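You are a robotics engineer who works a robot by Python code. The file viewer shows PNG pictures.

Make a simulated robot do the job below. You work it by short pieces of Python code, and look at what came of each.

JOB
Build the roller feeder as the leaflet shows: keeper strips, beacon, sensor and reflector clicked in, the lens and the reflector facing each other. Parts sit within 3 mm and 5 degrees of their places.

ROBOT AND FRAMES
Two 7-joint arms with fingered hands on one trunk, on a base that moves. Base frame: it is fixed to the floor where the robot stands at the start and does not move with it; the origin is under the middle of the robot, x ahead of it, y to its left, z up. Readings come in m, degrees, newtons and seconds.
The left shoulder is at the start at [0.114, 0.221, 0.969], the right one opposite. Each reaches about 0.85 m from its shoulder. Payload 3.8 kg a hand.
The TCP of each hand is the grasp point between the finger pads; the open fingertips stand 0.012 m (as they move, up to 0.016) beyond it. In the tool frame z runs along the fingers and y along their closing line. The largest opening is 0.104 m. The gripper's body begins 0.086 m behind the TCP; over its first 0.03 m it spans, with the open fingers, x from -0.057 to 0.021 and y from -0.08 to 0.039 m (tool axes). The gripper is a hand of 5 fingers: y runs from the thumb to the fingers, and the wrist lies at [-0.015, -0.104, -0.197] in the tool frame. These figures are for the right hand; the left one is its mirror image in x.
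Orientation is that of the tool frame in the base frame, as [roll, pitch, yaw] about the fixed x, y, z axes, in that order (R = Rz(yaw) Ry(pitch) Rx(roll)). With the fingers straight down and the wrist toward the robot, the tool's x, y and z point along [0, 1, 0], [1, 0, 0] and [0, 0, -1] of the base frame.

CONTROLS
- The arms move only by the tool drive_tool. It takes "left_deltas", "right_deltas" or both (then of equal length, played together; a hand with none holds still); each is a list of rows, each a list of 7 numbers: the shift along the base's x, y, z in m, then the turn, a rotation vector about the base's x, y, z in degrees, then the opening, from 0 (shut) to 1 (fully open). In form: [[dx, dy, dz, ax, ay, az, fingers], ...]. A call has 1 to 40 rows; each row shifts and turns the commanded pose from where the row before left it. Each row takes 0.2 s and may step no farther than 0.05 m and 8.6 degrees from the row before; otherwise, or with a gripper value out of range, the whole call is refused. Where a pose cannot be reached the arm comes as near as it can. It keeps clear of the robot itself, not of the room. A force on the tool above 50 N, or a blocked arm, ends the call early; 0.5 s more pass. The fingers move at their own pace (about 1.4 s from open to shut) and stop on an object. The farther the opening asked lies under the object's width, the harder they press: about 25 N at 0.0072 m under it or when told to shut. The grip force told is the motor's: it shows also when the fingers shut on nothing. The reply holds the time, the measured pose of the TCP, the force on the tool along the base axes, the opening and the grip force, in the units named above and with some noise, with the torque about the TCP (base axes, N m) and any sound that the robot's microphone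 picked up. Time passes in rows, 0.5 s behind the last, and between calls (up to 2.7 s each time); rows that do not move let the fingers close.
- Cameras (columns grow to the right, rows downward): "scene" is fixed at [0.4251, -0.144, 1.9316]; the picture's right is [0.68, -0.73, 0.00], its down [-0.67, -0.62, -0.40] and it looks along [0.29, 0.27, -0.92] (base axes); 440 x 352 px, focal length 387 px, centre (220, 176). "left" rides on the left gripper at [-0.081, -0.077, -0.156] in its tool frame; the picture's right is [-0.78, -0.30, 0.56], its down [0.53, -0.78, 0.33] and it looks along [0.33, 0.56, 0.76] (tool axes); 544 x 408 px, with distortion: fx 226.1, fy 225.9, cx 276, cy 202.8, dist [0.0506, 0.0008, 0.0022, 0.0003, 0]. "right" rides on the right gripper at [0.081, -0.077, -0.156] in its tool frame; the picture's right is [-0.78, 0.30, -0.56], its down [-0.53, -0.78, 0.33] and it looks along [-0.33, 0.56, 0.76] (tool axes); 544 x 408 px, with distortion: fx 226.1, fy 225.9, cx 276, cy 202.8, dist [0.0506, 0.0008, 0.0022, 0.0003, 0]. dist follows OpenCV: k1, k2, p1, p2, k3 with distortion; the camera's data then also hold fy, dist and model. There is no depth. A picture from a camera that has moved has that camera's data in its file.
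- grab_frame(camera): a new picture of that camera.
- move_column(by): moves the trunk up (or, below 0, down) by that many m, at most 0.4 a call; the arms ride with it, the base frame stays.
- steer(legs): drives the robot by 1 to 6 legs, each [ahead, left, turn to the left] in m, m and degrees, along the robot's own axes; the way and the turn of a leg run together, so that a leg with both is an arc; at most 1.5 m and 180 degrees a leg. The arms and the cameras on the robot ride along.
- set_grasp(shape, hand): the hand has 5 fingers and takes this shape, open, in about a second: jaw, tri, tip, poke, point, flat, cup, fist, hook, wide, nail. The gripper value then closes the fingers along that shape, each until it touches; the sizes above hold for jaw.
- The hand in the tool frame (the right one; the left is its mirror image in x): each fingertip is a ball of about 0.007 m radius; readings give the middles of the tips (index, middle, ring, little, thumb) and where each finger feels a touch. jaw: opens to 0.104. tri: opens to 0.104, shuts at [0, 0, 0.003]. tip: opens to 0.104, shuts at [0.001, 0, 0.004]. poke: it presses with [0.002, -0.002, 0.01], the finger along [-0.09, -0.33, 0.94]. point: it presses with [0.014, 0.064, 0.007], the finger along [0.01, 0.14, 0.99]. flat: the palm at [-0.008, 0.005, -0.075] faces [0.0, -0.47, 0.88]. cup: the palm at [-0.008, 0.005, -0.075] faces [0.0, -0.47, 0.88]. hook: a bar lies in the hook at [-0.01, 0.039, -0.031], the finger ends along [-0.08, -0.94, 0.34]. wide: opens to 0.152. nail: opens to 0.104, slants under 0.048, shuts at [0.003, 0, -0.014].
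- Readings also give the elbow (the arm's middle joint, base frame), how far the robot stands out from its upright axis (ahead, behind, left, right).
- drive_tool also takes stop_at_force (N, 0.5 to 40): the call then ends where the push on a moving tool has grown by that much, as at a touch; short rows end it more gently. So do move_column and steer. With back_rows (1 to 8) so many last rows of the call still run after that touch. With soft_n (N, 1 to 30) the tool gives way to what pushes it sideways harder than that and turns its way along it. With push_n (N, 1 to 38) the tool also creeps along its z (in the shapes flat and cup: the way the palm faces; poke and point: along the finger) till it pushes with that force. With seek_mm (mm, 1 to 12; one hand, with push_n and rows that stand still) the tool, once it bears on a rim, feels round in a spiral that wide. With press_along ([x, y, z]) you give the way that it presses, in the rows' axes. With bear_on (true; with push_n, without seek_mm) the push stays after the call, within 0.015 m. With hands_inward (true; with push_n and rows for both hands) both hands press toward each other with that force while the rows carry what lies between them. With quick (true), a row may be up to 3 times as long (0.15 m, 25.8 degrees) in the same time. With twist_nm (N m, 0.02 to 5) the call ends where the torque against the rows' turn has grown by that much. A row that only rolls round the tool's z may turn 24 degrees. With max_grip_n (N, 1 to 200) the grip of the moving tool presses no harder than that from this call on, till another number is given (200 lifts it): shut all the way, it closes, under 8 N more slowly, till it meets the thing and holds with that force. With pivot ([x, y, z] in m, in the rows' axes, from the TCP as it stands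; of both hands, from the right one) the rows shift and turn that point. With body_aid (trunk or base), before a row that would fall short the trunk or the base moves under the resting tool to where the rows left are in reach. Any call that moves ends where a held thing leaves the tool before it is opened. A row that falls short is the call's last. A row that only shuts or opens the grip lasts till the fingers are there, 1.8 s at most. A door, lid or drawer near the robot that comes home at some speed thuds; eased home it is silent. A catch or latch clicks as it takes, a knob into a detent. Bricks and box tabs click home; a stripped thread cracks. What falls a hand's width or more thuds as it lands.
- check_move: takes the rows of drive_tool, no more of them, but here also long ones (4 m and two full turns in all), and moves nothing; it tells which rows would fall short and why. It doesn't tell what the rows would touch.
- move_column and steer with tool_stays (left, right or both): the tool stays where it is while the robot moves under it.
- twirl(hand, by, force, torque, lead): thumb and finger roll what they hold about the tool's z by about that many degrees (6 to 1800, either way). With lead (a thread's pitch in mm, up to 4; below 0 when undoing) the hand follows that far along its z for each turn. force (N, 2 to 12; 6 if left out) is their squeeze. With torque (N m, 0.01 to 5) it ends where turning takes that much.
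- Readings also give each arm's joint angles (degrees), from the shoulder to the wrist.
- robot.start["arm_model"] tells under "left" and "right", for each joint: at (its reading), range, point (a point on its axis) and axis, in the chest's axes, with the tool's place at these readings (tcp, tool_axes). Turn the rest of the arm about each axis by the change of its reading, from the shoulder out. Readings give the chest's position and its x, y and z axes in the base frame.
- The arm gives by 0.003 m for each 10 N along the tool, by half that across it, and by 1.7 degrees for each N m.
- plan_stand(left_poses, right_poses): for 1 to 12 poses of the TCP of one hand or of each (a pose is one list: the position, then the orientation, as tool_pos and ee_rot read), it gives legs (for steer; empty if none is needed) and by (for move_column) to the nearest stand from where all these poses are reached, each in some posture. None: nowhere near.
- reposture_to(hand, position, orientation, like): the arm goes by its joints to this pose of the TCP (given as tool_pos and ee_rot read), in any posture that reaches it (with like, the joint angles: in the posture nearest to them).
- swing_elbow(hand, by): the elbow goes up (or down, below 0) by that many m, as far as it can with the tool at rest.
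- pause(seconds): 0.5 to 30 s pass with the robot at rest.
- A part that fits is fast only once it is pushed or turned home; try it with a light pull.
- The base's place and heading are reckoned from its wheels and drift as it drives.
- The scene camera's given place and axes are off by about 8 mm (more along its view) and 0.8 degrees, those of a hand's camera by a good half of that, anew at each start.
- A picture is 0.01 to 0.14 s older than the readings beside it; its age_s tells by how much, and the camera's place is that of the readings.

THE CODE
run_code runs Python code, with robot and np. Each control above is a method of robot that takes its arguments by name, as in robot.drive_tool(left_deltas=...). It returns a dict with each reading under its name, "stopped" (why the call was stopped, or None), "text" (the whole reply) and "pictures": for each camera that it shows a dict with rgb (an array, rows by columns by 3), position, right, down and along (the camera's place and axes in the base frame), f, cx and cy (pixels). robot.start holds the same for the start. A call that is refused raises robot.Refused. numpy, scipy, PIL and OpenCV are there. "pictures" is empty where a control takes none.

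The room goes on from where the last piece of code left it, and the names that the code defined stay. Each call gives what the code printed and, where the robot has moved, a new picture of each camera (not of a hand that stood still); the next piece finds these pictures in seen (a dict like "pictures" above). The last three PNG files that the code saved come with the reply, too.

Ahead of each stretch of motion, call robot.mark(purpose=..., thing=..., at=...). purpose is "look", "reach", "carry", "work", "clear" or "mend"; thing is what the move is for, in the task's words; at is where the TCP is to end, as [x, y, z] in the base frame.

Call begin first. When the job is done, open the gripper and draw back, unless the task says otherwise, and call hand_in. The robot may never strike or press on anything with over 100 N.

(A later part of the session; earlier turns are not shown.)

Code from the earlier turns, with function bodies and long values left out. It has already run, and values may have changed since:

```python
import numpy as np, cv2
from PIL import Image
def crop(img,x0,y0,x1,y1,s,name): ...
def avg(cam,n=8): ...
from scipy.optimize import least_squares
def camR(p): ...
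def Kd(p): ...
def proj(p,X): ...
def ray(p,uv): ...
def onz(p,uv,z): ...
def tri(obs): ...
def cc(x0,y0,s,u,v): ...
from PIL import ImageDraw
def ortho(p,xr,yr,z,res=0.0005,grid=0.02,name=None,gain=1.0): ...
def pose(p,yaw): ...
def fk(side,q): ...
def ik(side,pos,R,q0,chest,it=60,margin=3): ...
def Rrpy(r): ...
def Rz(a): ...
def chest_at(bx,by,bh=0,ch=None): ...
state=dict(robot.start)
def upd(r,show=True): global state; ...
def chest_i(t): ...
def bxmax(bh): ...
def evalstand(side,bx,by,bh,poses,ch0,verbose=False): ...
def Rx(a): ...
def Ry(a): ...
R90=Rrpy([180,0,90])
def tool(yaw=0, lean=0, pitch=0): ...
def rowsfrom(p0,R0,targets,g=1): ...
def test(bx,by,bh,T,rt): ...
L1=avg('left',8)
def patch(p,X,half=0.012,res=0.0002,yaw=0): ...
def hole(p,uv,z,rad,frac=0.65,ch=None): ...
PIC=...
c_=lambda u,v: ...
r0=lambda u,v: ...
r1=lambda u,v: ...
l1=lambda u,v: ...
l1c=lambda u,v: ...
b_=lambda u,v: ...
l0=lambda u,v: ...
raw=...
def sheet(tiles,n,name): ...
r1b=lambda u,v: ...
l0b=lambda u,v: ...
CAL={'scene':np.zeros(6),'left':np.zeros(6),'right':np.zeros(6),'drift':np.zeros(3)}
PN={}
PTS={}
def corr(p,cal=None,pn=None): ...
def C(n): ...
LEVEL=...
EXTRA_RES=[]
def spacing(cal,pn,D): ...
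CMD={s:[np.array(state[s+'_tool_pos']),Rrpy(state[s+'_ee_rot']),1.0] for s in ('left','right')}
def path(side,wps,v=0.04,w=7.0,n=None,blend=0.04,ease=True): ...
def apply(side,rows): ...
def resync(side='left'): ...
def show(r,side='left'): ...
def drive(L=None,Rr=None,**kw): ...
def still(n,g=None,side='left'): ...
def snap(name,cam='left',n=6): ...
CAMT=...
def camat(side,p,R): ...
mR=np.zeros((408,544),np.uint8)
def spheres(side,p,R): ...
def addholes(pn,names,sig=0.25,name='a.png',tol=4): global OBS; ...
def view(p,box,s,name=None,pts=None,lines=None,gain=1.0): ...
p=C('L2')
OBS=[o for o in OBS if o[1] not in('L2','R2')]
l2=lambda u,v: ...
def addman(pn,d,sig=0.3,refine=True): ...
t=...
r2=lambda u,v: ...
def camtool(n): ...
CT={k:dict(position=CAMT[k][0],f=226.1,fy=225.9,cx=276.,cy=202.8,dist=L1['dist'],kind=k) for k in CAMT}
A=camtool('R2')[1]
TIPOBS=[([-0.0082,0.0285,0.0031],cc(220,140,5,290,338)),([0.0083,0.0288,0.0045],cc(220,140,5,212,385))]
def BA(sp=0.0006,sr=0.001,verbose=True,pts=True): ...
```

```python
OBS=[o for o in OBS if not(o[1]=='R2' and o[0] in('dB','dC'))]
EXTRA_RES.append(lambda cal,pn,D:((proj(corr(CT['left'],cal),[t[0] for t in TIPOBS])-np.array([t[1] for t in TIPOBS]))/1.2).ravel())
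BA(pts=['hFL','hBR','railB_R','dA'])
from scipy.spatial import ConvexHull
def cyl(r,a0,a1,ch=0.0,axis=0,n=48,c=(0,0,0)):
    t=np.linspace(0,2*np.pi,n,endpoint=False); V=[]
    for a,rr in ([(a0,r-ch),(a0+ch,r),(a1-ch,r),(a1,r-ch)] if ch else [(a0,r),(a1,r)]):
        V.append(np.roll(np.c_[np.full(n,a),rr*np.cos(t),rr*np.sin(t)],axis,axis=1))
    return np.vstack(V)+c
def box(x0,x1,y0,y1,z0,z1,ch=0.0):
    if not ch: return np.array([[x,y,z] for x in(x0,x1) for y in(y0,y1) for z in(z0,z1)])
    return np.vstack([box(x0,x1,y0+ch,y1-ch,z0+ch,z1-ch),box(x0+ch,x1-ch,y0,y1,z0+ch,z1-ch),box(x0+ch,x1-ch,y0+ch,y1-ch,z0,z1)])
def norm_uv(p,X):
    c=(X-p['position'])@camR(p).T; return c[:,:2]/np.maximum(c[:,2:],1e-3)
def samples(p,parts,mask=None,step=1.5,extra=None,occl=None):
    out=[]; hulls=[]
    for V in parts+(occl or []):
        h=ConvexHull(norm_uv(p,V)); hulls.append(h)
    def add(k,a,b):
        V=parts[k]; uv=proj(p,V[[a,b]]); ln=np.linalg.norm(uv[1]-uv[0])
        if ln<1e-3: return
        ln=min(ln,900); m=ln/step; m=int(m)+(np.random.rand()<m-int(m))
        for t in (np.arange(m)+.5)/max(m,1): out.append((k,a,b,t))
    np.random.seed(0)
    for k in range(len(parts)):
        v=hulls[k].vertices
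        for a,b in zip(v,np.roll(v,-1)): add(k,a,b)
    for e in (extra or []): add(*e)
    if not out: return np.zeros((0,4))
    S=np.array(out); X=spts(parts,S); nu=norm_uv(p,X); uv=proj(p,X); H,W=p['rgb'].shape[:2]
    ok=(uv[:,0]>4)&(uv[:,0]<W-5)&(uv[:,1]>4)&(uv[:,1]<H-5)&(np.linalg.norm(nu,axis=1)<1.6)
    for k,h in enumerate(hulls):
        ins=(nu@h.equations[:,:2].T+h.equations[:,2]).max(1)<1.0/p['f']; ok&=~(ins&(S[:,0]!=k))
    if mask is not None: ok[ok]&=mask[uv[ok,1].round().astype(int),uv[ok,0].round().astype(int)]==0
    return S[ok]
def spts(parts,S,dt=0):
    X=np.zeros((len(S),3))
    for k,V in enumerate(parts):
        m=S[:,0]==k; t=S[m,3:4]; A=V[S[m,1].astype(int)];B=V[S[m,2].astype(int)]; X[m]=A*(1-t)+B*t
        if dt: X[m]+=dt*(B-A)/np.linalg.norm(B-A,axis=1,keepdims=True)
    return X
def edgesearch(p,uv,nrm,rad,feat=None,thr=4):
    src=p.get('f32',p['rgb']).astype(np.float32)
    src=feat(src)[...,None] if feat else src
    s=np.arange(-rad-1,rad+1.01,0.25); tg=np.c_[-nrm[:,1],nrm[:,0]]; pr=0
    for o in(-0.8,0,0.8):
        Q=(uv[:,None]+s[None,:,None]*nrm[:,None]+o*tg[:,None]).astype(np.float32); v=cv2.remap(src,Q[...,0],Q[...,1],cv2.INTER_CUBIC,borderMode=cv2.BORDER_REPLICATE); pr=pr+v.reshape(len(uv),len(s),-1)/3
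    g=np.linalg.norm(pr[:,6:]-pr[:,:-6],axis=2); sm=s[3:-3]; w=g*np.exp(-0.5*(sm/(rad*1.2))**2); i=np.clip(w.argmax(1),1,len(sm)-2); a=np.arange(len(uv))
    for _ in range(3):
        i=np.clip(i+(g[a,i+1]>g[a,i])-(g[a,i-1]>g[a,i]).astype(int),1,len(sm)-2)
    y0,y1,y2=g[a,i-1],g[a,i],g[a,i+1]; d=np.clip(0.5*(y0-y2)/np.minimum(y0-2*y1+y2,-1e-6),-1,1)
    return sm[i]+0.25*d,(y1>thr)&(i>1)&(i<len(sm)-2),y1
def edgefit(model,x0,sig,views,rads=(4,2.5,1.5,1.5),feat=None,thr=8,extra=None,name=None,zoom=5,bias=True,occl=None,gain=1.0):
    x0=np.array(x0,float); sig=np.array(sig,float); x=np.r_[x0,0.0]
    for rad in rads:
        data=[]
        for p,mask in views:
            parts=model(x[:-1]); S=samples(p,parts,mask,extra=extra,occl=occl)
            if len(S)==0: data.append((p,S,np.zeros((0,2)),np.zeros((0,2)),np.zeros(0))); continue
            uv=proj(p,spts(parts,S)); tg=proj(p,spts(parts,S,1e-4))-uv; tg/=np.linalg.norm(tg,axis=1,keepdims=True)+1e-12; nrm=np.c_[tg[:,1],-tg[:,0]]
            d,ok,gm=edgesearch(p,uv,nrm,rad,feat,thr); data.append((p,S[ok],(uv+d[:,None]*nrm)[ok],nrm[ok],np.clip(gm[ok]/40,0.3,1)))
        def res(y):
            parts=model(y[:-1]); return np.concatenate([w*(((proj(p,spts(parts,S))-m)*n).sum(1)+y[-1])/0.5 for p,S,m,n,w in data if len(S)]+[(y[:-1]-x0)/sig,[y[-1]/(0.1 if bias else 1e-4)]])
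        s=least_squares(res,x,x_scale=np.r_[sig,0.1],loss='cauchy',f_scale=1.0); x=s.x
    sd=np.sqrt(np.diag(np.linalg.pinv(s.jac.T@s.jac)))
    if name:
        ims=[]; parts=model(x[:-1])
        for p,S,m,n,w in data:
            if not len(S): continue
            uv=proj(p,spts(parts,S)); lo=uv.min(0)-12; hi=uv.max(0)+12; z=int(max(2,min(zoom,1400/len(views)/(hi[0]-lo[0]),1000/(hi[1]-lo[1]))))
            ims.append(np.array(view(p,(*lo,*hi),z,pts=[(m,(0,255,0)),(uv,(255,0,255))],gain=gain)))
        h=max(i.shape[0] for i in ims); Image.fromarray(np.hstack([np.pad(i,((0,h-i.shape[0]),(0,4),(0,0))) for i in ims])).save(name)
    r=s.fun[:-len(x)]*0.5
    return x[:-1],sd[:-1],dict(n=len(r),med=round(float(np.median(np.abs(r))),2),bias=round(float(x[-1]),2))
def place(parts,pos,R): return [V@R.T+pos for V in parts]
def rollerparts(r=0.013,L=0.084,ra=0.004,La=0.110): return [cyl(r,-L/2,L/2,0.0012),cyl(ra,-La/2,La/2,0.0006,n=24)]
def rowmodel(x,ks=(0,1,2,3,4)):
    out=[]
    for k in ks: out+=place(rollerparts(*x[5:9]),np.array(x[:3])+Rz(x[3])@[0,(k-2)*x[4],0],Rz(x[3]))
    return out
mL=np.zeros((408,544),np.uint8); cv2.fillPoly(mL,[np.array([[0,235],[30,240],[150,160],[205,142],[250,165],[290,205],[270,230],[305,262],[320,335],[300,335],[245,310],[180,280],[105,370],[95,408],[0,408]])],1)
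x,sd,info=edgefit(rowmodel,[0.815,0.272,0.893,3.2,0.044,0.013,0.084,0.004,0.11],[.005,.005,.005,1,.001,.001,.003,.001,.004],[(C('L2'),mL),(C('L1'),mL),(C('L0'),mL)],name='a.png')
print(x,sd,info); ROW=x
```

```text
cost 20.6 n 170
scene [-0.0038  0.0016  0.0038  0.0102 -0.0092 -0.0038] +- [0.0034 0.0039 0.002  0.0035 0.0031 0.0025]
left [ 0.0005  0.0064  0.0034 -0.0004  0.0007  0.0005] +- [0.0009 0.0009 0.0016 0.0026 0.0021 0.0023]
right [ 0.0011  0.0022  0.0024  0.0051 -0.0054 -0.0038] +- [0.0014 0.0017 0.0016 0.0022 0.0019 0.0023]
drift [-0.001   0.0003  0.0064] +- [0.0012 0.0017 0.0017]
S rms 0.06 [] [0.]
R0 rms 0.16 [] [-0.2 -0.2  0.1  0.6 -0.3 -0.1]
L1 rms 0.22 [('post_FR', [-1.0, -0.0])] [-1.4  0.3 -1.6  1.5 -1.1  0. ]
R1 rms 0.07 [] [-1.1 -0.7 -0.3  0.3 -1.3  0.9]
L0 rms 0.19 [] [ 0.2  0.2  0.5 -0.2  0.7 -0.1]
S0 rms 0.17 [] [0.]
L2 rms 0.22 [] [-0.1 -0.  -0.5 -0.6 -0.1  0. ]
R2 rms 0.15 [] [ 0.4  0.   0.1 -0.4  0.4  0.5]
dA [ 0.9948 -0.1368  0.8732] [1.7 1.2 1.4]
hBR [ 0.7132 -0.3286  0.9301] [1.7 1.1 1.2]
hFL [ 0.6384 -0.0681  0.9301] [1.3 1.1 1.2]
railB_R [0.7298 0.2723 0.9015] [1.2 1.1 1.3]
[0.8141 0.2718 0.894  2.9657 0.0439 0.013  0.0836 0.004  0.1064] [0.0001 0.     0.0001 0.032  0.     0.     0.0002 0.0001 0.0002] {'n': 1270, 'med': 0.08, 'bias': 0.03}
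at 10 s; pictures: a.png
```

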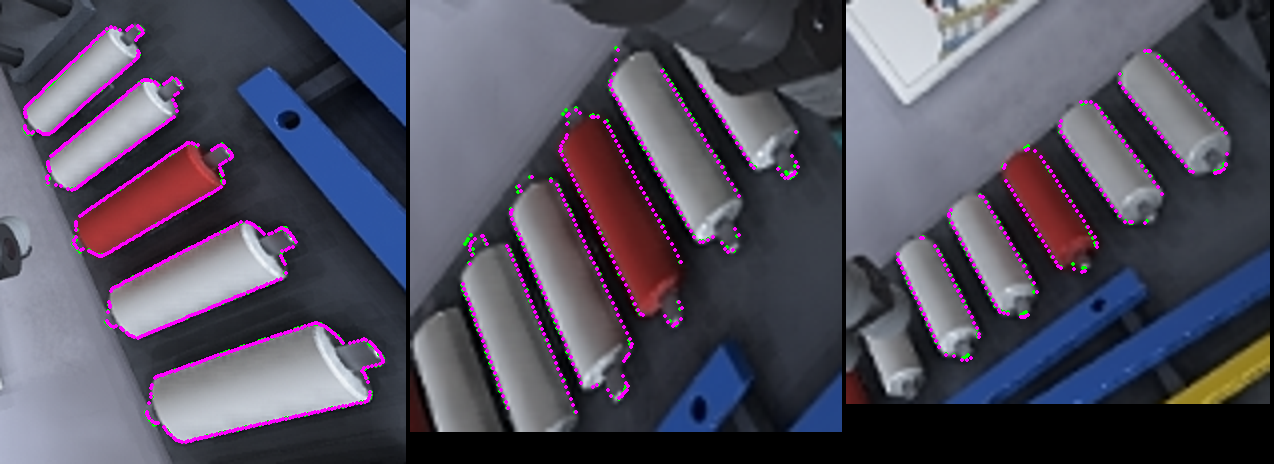

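```python
def rect(x0,x1,y0,y1,z): return np.array([[x0,y0,z],[x1,y0,z],[x1,y1,z],[x0,y1,z]])
def framefrom():
    H=np.array([PTS[k] for k in('hFL','hFR','hBL','hBR')]); c=H.mean(0); d=(H[0]-H[1]+H[2]-H[3]); return c,np.degrees(np.arctan2(-d[0],d[1]))
FC,FY=framefrom(); print(FC,FY)
for k in raw:
    if 'rail' not in k: print(k,(Rz(-FY)@(PTS[k]-FC)*1000).round(1))
def teeth(x,ks=range(-3,4),sides=(-1,1)):
    out=[]
    for s in sides:
        for k in ks: out.append(rect(s*x[4]-x[5]/2,s*x[4]+x[5]/2,k*0.042-0.021+x[6]/2,k*0.042+0.021-x[6]/2,0))
    return place(out,np.array(x[:3]),Rz(x[3]))
x,sd,info=edgefit(teeth,[*FC,FY,0.05,0.012,0.009],[.002,.002,.002,.5,.001,.002,.002],[(C('L1'),mL),(C('R1'),mR)],rads=(2,1.5,1.5),name='a.png',zoom=3)
print(x,sd,info)
def upatch(p,O,U,V,ur,vr,res=0.0001,tick=0.005,gain=1.0):
    us=np.arange(ur[0],ur[1],res); vs=np.arange(vr[1],vr[0],-res); A,B=np.meshgrid(us,vs)
    uv=proj(p,np.array(O)+A.reshape(-1,1)*np.array(U)+B.reshape(-1,1)*np.array(V)).astype(np.float32)
    im=cv2.remap(p['rgb'],uv[:,0].reshape(A.shape),uv[:,1].reshape(A.shape),cv2.INTER_CUBIC); I=Image.fromarray((255*(im/255.)**(1/gain)).astype(np.uint8)); d=ImageDraw.Draw(I)
    for u in np.arange(np.ceil(ur[0]/tick)*tick,ur[1],tick):
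        c=(u-ur[0])/res; d.line([(c,0),(c,8)],fill=(255,255,0)); d.text((c-8,10),'%g'%round(u*1000,1),fill=(255,255,0))
    for v in np.arange(np.ceil(vr[0]/tick)*tick,vr[1],tick):
        r=(vr[1]-v)/res; d.line([(0,r),(8,r)],fill=(255,255,0)); d.text((10,r-5),'%g'%round(v*1000,1),fill=(255,255,0))
    return I
def stack(Is,name,axis=0):
    A=[np.array(i) for i in Is]; m=max(a.shape[1-axis] for a in A)
    Image.fromarray(np.concatenate([np.pad(a,((0,3),(0,m-a.shape[1]),(0,0)) if axis==0 else ((0,m-a.shape[0]),(0,3),(0,0))) for a in A],axis)).save(name)
F=Rz(FY); U_=-F[:,1]; Z=np.array([0,0,1.])
stack([upatch(C('L0'),FC+F@[0.044,0,0],U_,Z,(-0.175,-0.04),(-0.05,0.012),gain=1.5),upatch(C('R2'),FC+F@[-0.056,0,0],U_,Z,(0.04,0.175),(-0.05,0.012),gain=1.3)],'b.png')
stack([upatch(C('L1'),FC,U_,F[:,0],(-0.175,-0.04),(-0.09,-0.035),gain=1.3),upatch(C('L1'),FC,U_,F[:,0],(-0.175,-0.04),(0.035,0.09),gain=1.3)],'c.png')
```

```text
[ 0.6758 -0.1983  0.9301] -5.6569791216729355
pFL [-74.1 109.9  -1.8]
pFR [-73.9 -90.   -1.7]
pBL [ 73.7 110.   -1.7]
pBR [ 74.  -90.   -1.9]
bea [ 74.  159.9  -1.9]
sen [  73.9 -157.8   -1.5]
ref [ -74.  -157.9   -1.6]
hFL [-50.1 125.9   0. ]
hFR [ -50.1 -126.     0. ]
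hBL [ 50.1 126.    0. ]
hBR [  50.1 -126.    -0.1]
[ 0.6759 -0.1985  0.9298 -5.635   0.05    0.0116  0.01  ] [0.     0.0001 0.0002 0.0241 0.     0.0002 0.0002] {'n': 875, 'med': 0.14, 'bias': 0.14}
at 10 s; pictures: a.png, b.png, c.png
```

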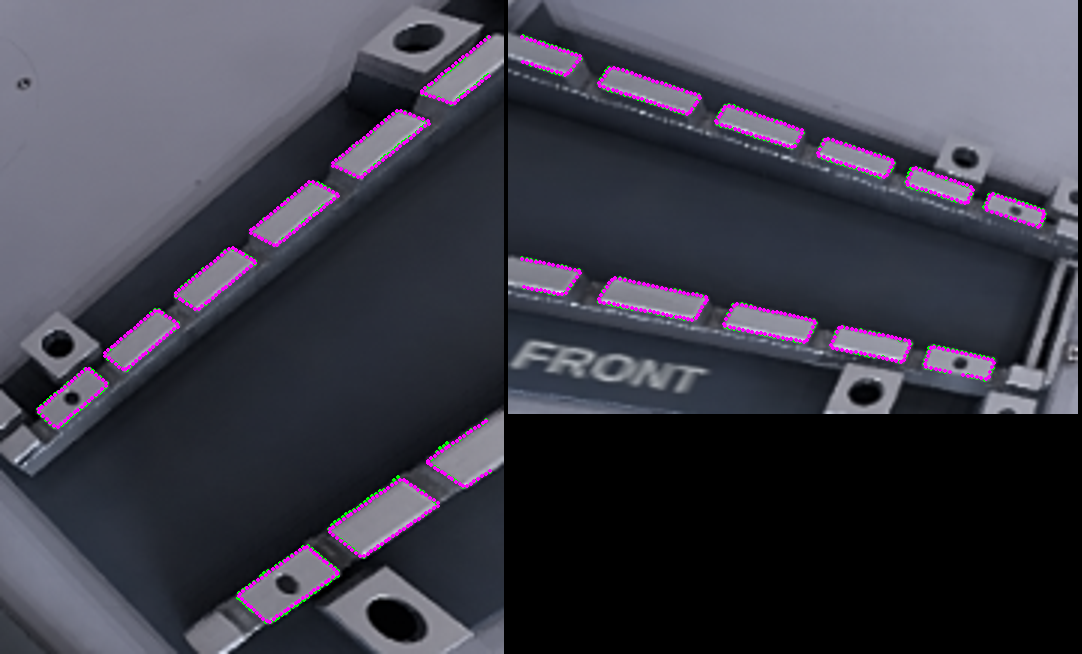

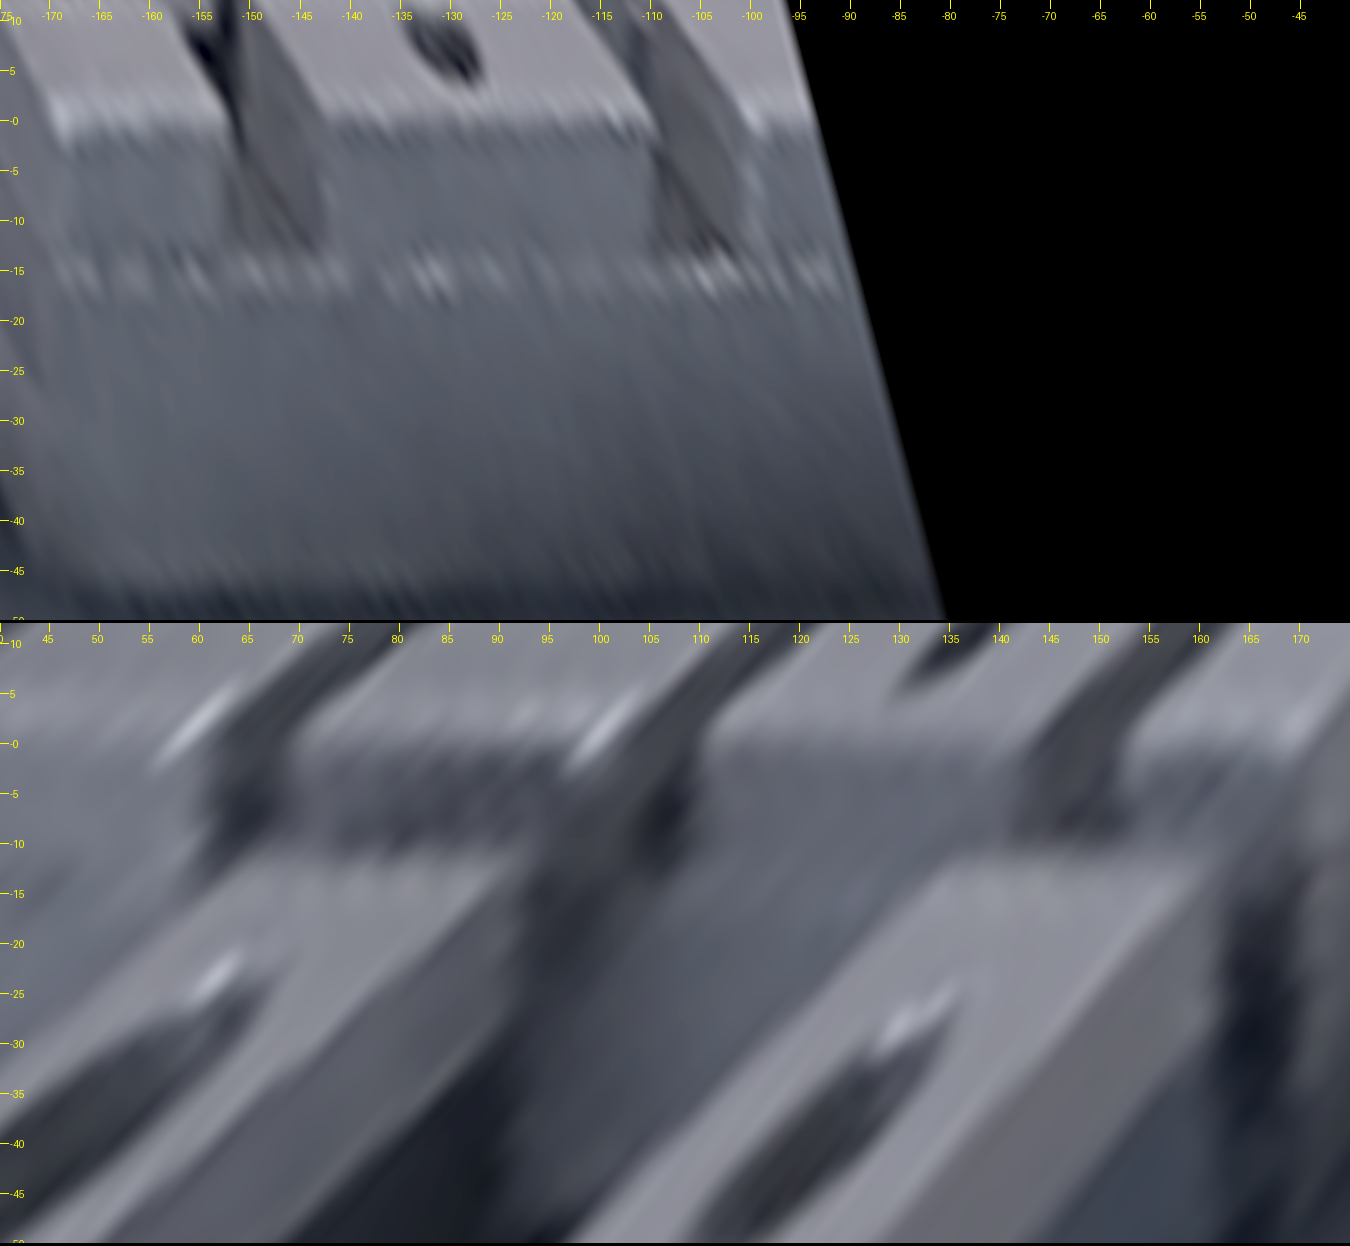

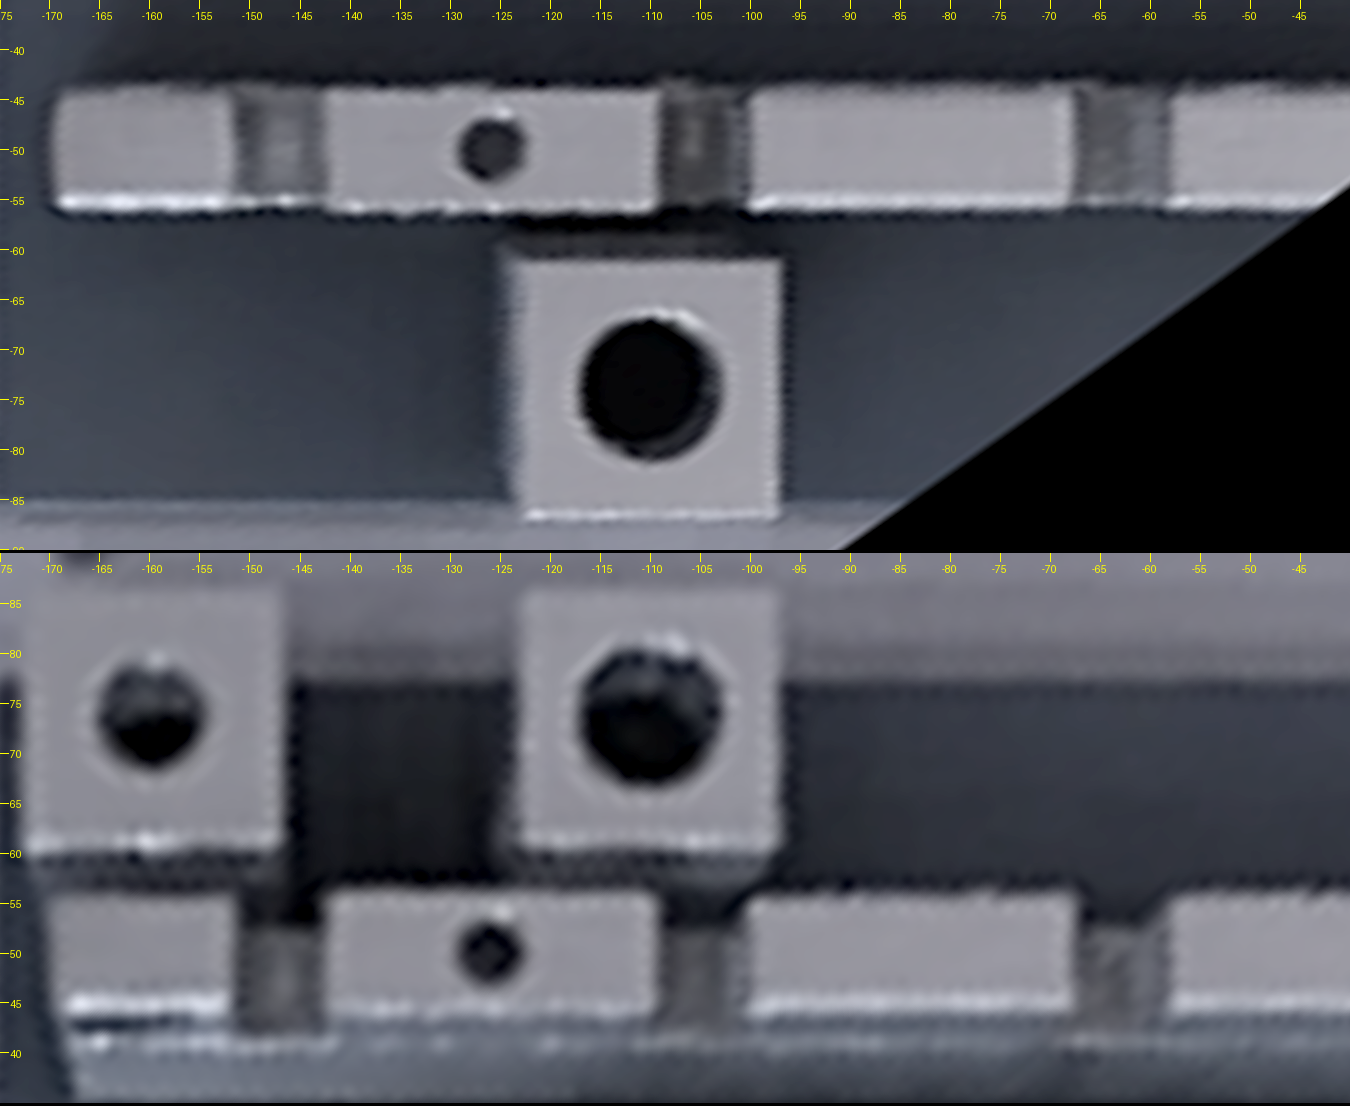

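```python
ct=corr(CT['left'])
def onx(uv,x):
    v=ray(ct,[uv])[0]; return ct['position']+v*(x-ct['position'][0])/v[0]
view(C('L2'),(190,140,320,320),7,'a.png',gain=1.5,pts=[(proj(ct,state['left_fingertips']),(255,0,0))])
k=lambda u,v:cc(220,140,5,u,v)
print('index',onx(k(290,338),-0.0082),onx(k(262,255),-0.016),onx(k(175,165),-0.017))
print('thumb cap',onx(k(348,688),-0.009))
```

```text
index [-0.0082  0.0297  0.0058] [-0.016   0.0358 -0.0105] [-0.017   0.0432 -0.0323]
thumb cap [-0.009  -0.0381 -0.0189]
at 10 s; pictures: a.png
```

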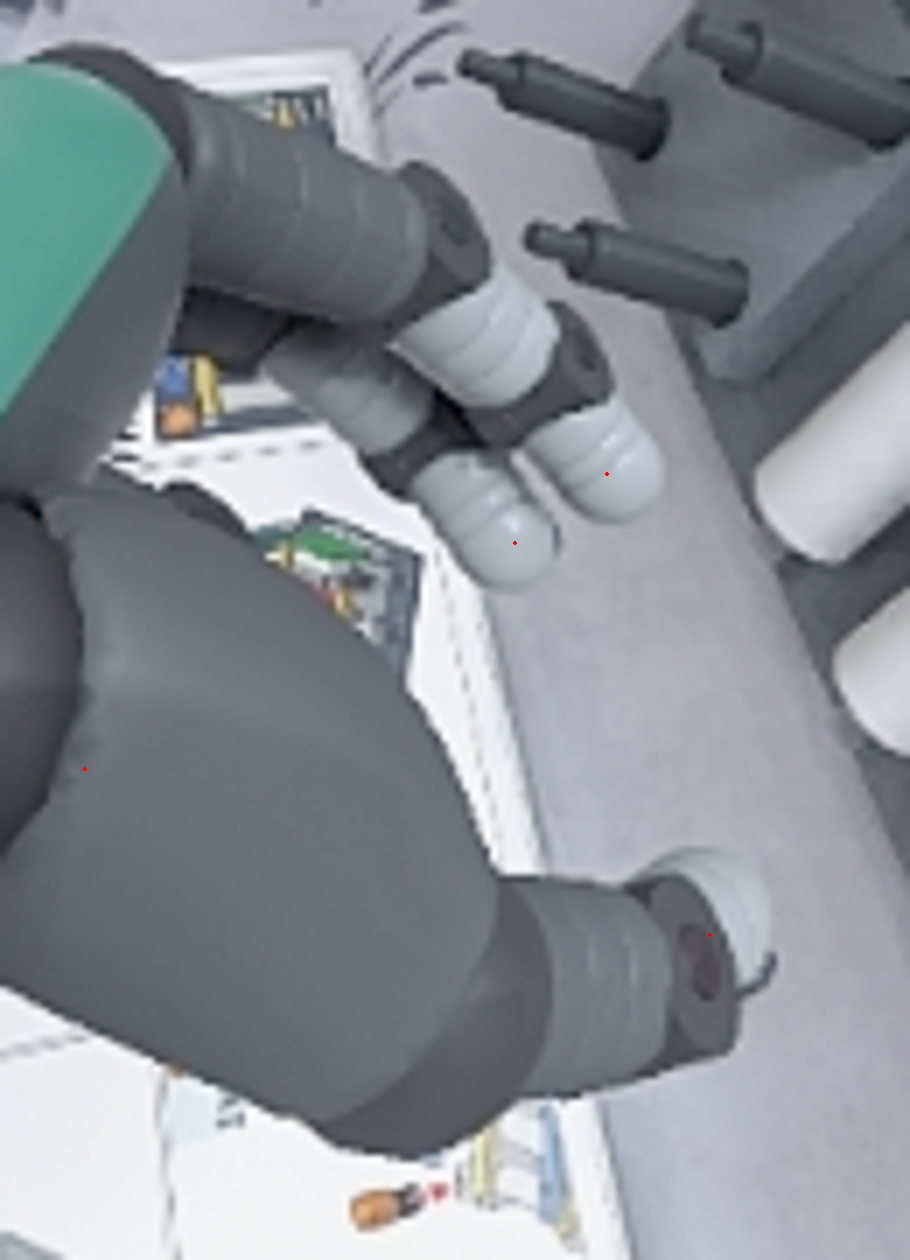

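```python
def tcp_from_cam(p):
    k=p['kind']; R=camR(p).T@camR(CT[k]); return p['position']-R@CAMT[k][0],R
print(tcp_from_cam(PIC['L2'])[0])
CMD['left'][0]=np.array([0.8102,0.2633,1.0102]); resync('right')
RT=tool(2.97-90,18)
def rollerpos(k): return ROW[:3]+Rz(ROW[3])@[0,(k-2)*0.044,0]
GOFF=np.array([-0.001,0,0.0062])
g=rollerpos(2)+GOFF
robot.mark(purpose='reach',thing='red roller',at=g.tolist())
r=drive(path('left',[(g+[0,0,0.05],RT,0.32),(g+[0,0,0.022],RT,0.305)],v=0.02)); print(r['left_fingertips'])
p=snap('L3'); print(tcp_from_cam(p)[0]-CMD['left'][0])
def tipsworld(s=None,side='left'):
    s=s or state; return np.array(s[side+'_tool_pos'])+np.array(s[side+'_fingertips'])@Rrpy(s[side+'_ee_rot']).T
def fingermask(p,extra=0):
    m=np.zeros((408,544),np.uint8); cv2.fillPoly(m,[np.array([[0,235],[30,240],[150,160],[205,142],[235,158],[225,210],[262,262],[262,305],[245,310],[180,280],[105,370],[95,408],[0,408]])],1)
    T=np.array(p['state']['left_fingertips']); uv=proj(corr(CT['left']),T)
    for i,(u,root) in enumerate(zip(uv,[(225,170),(215,195),(205,200),(200,210),(230,270)])):
        cv2.line(m,tuple(np.int32(u.round())),root,1,(36 if i==4 else 26)+extra)
    cv2.line(m,tuple(np.int32(uv[0].round())),(250,172),1,24+extra); cv2.line(m,(250,172),(215,160),1,26+extra)
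    return m
x,sd,info=edgefit(lambda x:rowmodel(np.r_[x,ROW[4:]],(0,1,2,3)),ROW[:4],[.003,.003,.003,1],[(C('L3'),fingermask(p))],name='a.png')
print(x,x-ROW[:4],sd,info)
```

```text
[0.8097 0.2629 1.0105]
t 11.8 stop None pos [0.8119, 0.2718, 0.9232] [179.9, -17.9, 3.2] err mm [-1.2 -0.   1. ] [-0.1  0.1  0.2] F [0.3, -0.4, 0.1] T [-0.01, 0.0, -0.01] w 0.033 gf 0.1 q [74.0, 82.0, -75.0, 65.0, 130.0, -67.0, -102.0] elb [0.4366, 0.3569, 1.1557] base [0.1569, -0.0843, -20.0]
   {"left joints allow a turn about the tool's z of": [90.0, -50.0]}
[[-0.0087, 0.0234, 0.0038], [0.0091, 0.0227, 0.0034], [0.0255, -0.007, -0.055], [0.0355, -0.0081, -0.0611], [0.0009, -0.0238, 0.0036]]
[-0.0007  0.0006  0.0004]
[0.8143 0.2727 0.8946 2.9979] [0.0002 0.0009 0.0006 0.0322] [0.0001 0.     0.0001 0.0533] {'n': 422, 'med': 0.1, 'bias': -0.06}
at 12 s; pictures: scene, left, a.png
```

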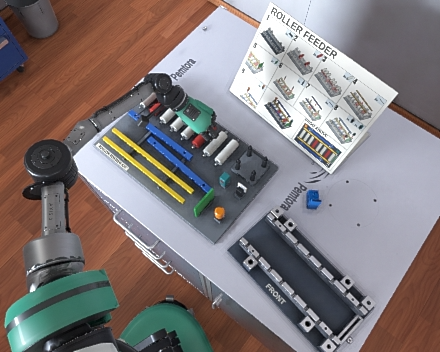

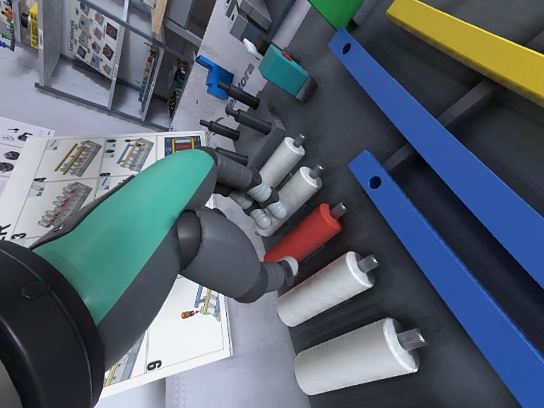

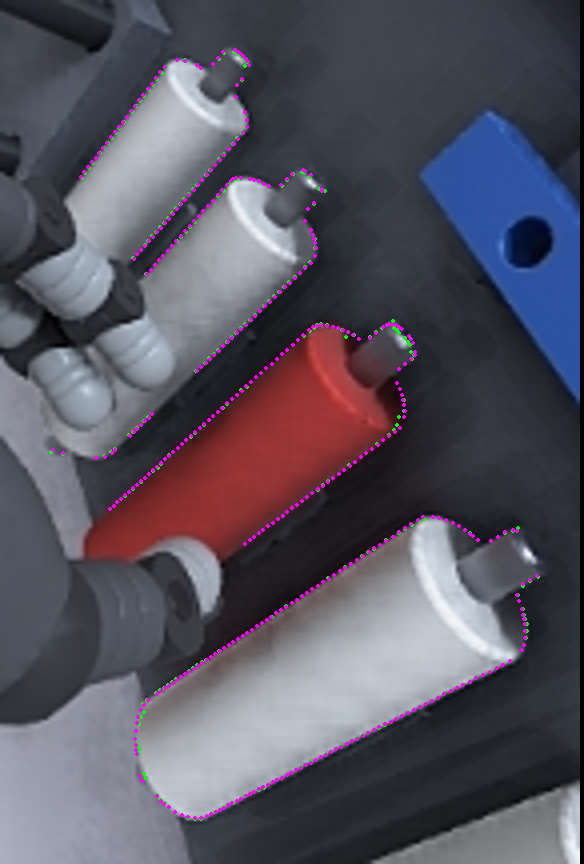

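```python
g=np.array([0.8150,0.2721,0.8942])+GOFF
r=drive(path('left',[(g,RT,0.29)],v=0.005),stop_at_force=6); print(r['left_fingertips'])
if r['stopped'] is None:
    r=drive(still(1,0.15),max_grip_n=10); print(r['text'])
    p=snap('L4')
```

```text
t 13.6 stop None pos [0.8129, 0.2727, 0.9021] [179.7, -18.1, 3.2] err mm [-1.1  0.6  1.7] [-0.3 -0.1  0.1] F [-0.3, 0.0, 2.7] T [-0.11, 0.01, 0.01] w 0.0302 gf 0.0 q [72.0, 81.0, -76.0, 63.0, 132.0, -65.0, -105.0] elb [0.4347, 0.3555, 1.1544] base [0.1569, -0.0843, -19.9]
   {'left_touch': [None, [0.0064, 0.0384, -0.0006], None, None, None], "left joints allow a turn about the tool's z of": [90.0, -50.0]}
[[-0.0091, 0.0218, 0.004], [0.009, 0.0209, 0.0045], [0.0255, -0.007, -0.055], [0.0361, -0.0076, -0.0624], [0.0005, -0.022, 0.0028]]
t 14.9 stop None pos [0.8136, 0.2717, 0.9008] [179.9, -17.9, 3.2] err mm [-0.4 -0.4  0.4] [-0.1  0.1  0.2] F [0.0, -0.5, 0.8] T [0.02, -0.02, 0.01] w 0.0195 gf 10.1 q [72.0, 81.0, -76.0, 63.0, 131.0, -65.0, -104.0] elb [0.4347, 0.3555, 1.1544] base [0.1569, -0.0843, -20.0]
   {'left_mean force': [-0.2, 0.1, 1.61], 'left_touch': [[-0.0095, 0.0123, 0.0047], [0.0079, 0.0116, 0.0053], None, None, [-0.0001, -0.0132, 0.0036]], 'right_mean force': [-0.14, 0.02, -0.28], "left joints allow a turn about the tool's z of": [90.0, -50.0]}
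clock: 14.9
left_tool_pos: [0.8136, 0.2717, 0.9008]
left_ee_rot: [179.9, -17.9, 3.2]
left_wrist_force: [0.0, -0.5, 0.8]
left_mean force: [-0.2, 0.1, 1.61]
left_wrist_torque: [0.02, -0.02, 0.01]
left_width: 0.0195
left_grasp_force: 10.1
left_shape: tri
left_fingertips: [[-0.0093, 0.017, 0.004], [0.0083, 0.0162, 0.0038], [0.0251, -0.008, -0.0614], [0.0362, -0.008, -0.0673], [0.0001, -0.0179, 0.0034]]
left_touch: [[-0.0095, 0.0123, 0.0047], [0.0079, 0.0116, 0.0053], -, -, [-0.0001, -0.0132, 0.0036]]
left_joint angles: [71.7, 81.0, -75.8, 63.1, 131.3, -64.6, -104.4]
left_elbow: [0.4347, 0.3555, 1.1544]
right_tool_pos: [0.5183, -0.6075, 1.1003]
right_ee_rot: [179.7, -56.8, 56.3]
right_wrist_force: [0.1, -0.9, -0.8]
right_mean force: [-0.14, 0.02, -0.28]
right_wrist_torque: [-0.03, -0.01, 0.02]
right_width: 0.1034
right_grasp_force: 0.1
right_shape: jaw
right_fingertips: [[0.0058, 0.0582, 0.0028], [-0.0115, 0.0588, 0.0046], [-0.0273, 0.0586, -0.0001], [-0.0427, 0.0563, -0.0191], [-0.0004, -0.0589, 0.0026]]
right_joint angles: [101.6, 95.5, -92.0, 100.9, -48.1, 40.2, -159.3]
right_elbow: [0.0266, -0.5828, 1.1751]
left joints allow a turn about the tool's z of: [90.0, -50.0]
trunk travel left (down, up): [-0.253, 0.203]
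robot x, y, heading: [0.1569, -0.0843, -20.0]
stands out: [0.586, 0.357, 0.697, 0.575]
chest position: [0.1624, -0.0845, 1.1809]
chest axes: [[0.9343, -0.3393, -0.1093], [0.3413, 0.9399, 0.0002], [0.1027, -0.0375, 0.994]]
at 15 s; pictures: scene, left
```

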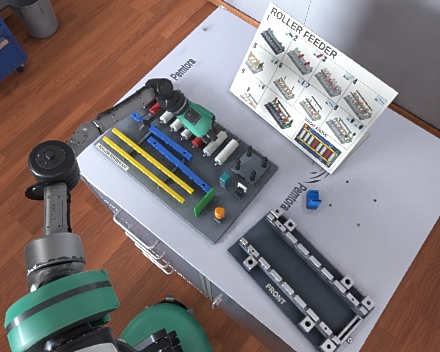

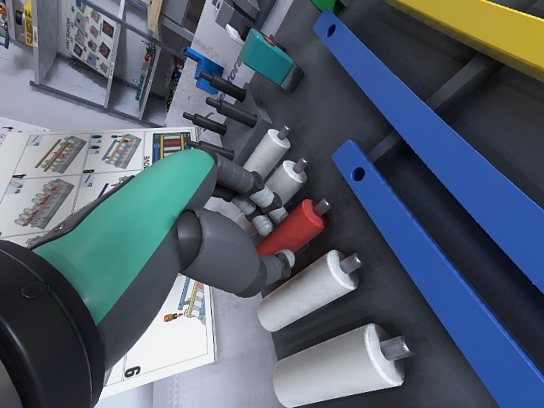

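```python
def toolcam(p): 
    q=dict(corr(CT['left'])); q['rgb']=p['rgb']; q['f32']=p['f32']; return q
def rv(v): return cv2.Rodrigues(np.radians(np.array(v,float)))[0]
RP=rollerparts(0.013,0.084,0.004,0.107)
def fitroller(p,x0=None,name=None):
    # in the tool frame: position, then small turns about the roller's y and z
    Rn=(Rz(-90)@Rx(LEAN)@R90).T
    x0=np.r_[Rn@-GOFF,0,0] if x0 is None else x0
    x,sd,info=edgefit(lambda x:place(RP,x[:3],Rn@rv([0,x[3],x[4]])),x0,[.003,.002,.002,2,2],[(toolcam(p),fingermask(p))],rads=(3,2,1.5,1.5),name=name,zoom=7)
    print('roller in hand mm',(Rn.T@x[:3]*1000).round(1),'pitch,yaw',x[3:].round(2),'sd',(sd[:3]*1000).round(2),sd[3:].round(2),info)
    return x[:3],Rn@rv([0,x[3],x[4]]),x
LEAN=18
h=fitroller(PIC['L4'],name='b.png')
def fp(u,v,z=0): return FC+Rz(FY)@np.array([u,v,z])
SLOT={i+1:0.147-0.042*i for i in range(8)}
RF=tool(FY-90,LEAN); g=CMD['left'][0].copy()
tgt=fp(0,SLOT[7],0.018)+GOFF
robot.mark(purpose='carry',thing='red roller',at=(fp(0,SLOT[7],-0.01)+GOFF).tolist())
r=drive(path('left',[(g+[0,0,0.03],RT)],v=0.012,ease=False)[:]+[],stop_at_force=None) if False else None
rows=path('left',[(g+[0,0,0.07],RT),([0.77,0.16,1.01],RT),(tgt+[0.01,0.03,0.055],RF),(tgt,RF)],v=0.035,blend=0.045)
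print(len(rows)); r=drive(rows)
p=snap('L5'); h=fitroller(p,h[2],name='a.png')
```

```text
roller in hand mm [ 1.1 -0.3 -8.6] pitch,yaw [ 4.3  -3.54] sd [0.54 0.72 1.27] [1.32 0.92] {'n': 64, 'med': 0.16, 'bias': -0.0}
22
t 19.8 stop None pos [0.6652, -0.3022, 0.9547] [179.8, -18.1, -5.8] err mm [0.7 0.6 0.4] [-0.2 -0.1 -0.2] F [0.2, 0.5, -0.7] T [0.0, -0.02, 0.03] w 0.0197 gf 9.6 q [86.0, 29.0, -82.0, 94.0, 72.0, -54.0, -16.0] elb [0.565, 0.1335, 1.1334] base [0.1569, -0.0843, -20.0]
   {'left_touch': [[-0.0098, 0.0115, 0.004], [0.0062, 0.0108, 0.0081], None, None, [-0.0017, -0.0123, 0.0041]], "left joints allow a turn about the tool's z of": [110.0, -120.0]}
roller in hand mm [ 1.2  1.7 -7.2] pitch,yaw [3.35 2.58] sd [0.53 0.92 1.65] [0.99 0.78] {'n': 61, 'med': 0.1, 'bias': 0.05}
at 20 s; pictures: scene, left, b.png, a.png
```

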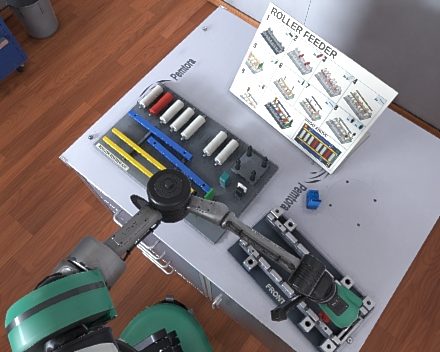

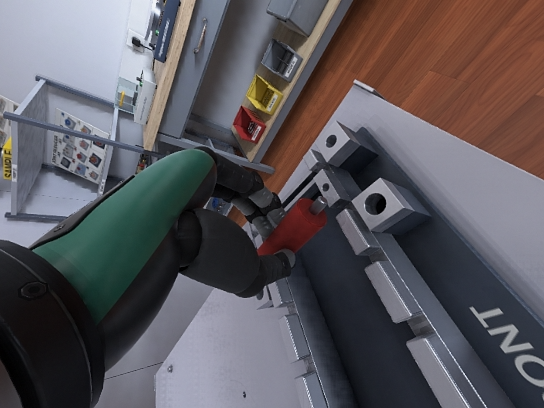

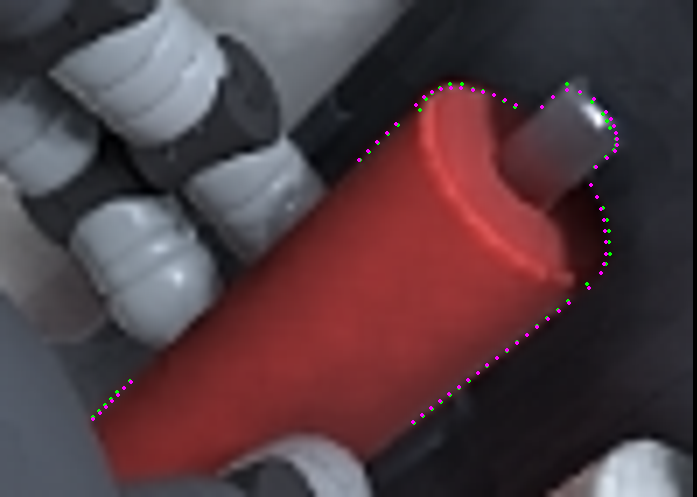

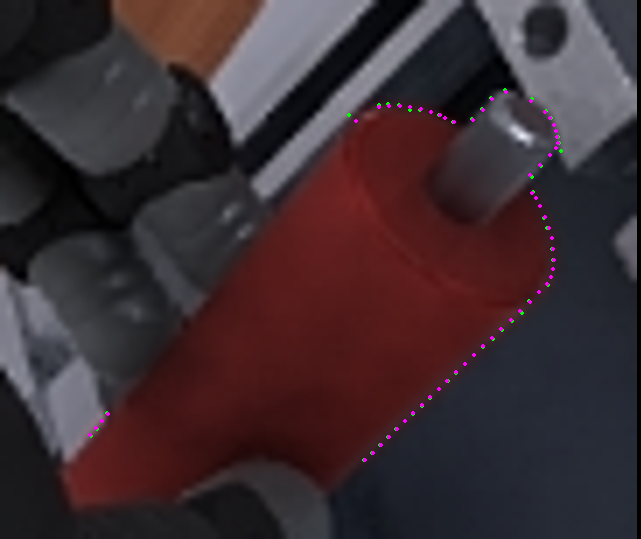

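```python
snap('R5','right',12); PIC['S5']=dict(avg('scene',3),kind='scene',stand=1)
print(state['left_fingertips'],state['left_touch'])
addholes('L5',['pFR','ref','hFR'],name='c.png')
P_,R_=CMD['left'][:2]
W=place(RP,P_+R_@h[0],R_@h[1])
def outline(p,parts): 
    out=[]
    for V in parts:
        v=ConvexHull(norm_uv(p,V)).vertices; out.append((proj(p,V[np.r_[v,v[0]]]),(0,255,0)))
    return out
view(C('L5'),(220,150,360,300),8,'a.png',lines=outline(toolcam(p),place(RP,h[0],h[1])),gain=1.6)
stack([view(C('R5'),(90,230,210,350),8,lines=outline(C('R5'),W),gain=1.4),view(C('S5'),(300,270,380,352),8,lines=outline(C('S5'),W))],'b.png',1)
```

```text
[[-0.008, 0.0169, 0.0047], [0.0084, 0.0154, 0.0038], [0.0252, -0.004, -0.0644], [0.0368, -0.005, -0.0692], [0.0001, -0.0179, 0.0034]] [[-0.0098, 0.0115, 0.004], [0.0062, 0.0108, 0.0081], None, None, [-0.0017, -0.0123, 0.0041]]
pFR 14.8 [-3.   1.2] [ 2.  -0.8  0. ]
ref 11.2 [-2.4  1.3] [ 2.1 -1.2  0. ]
hFR 7.2 [-2.6  1.1] [ 2.4 -1.2  0. ]
at 20 s; pictures: c.png, a.png, b.png
```

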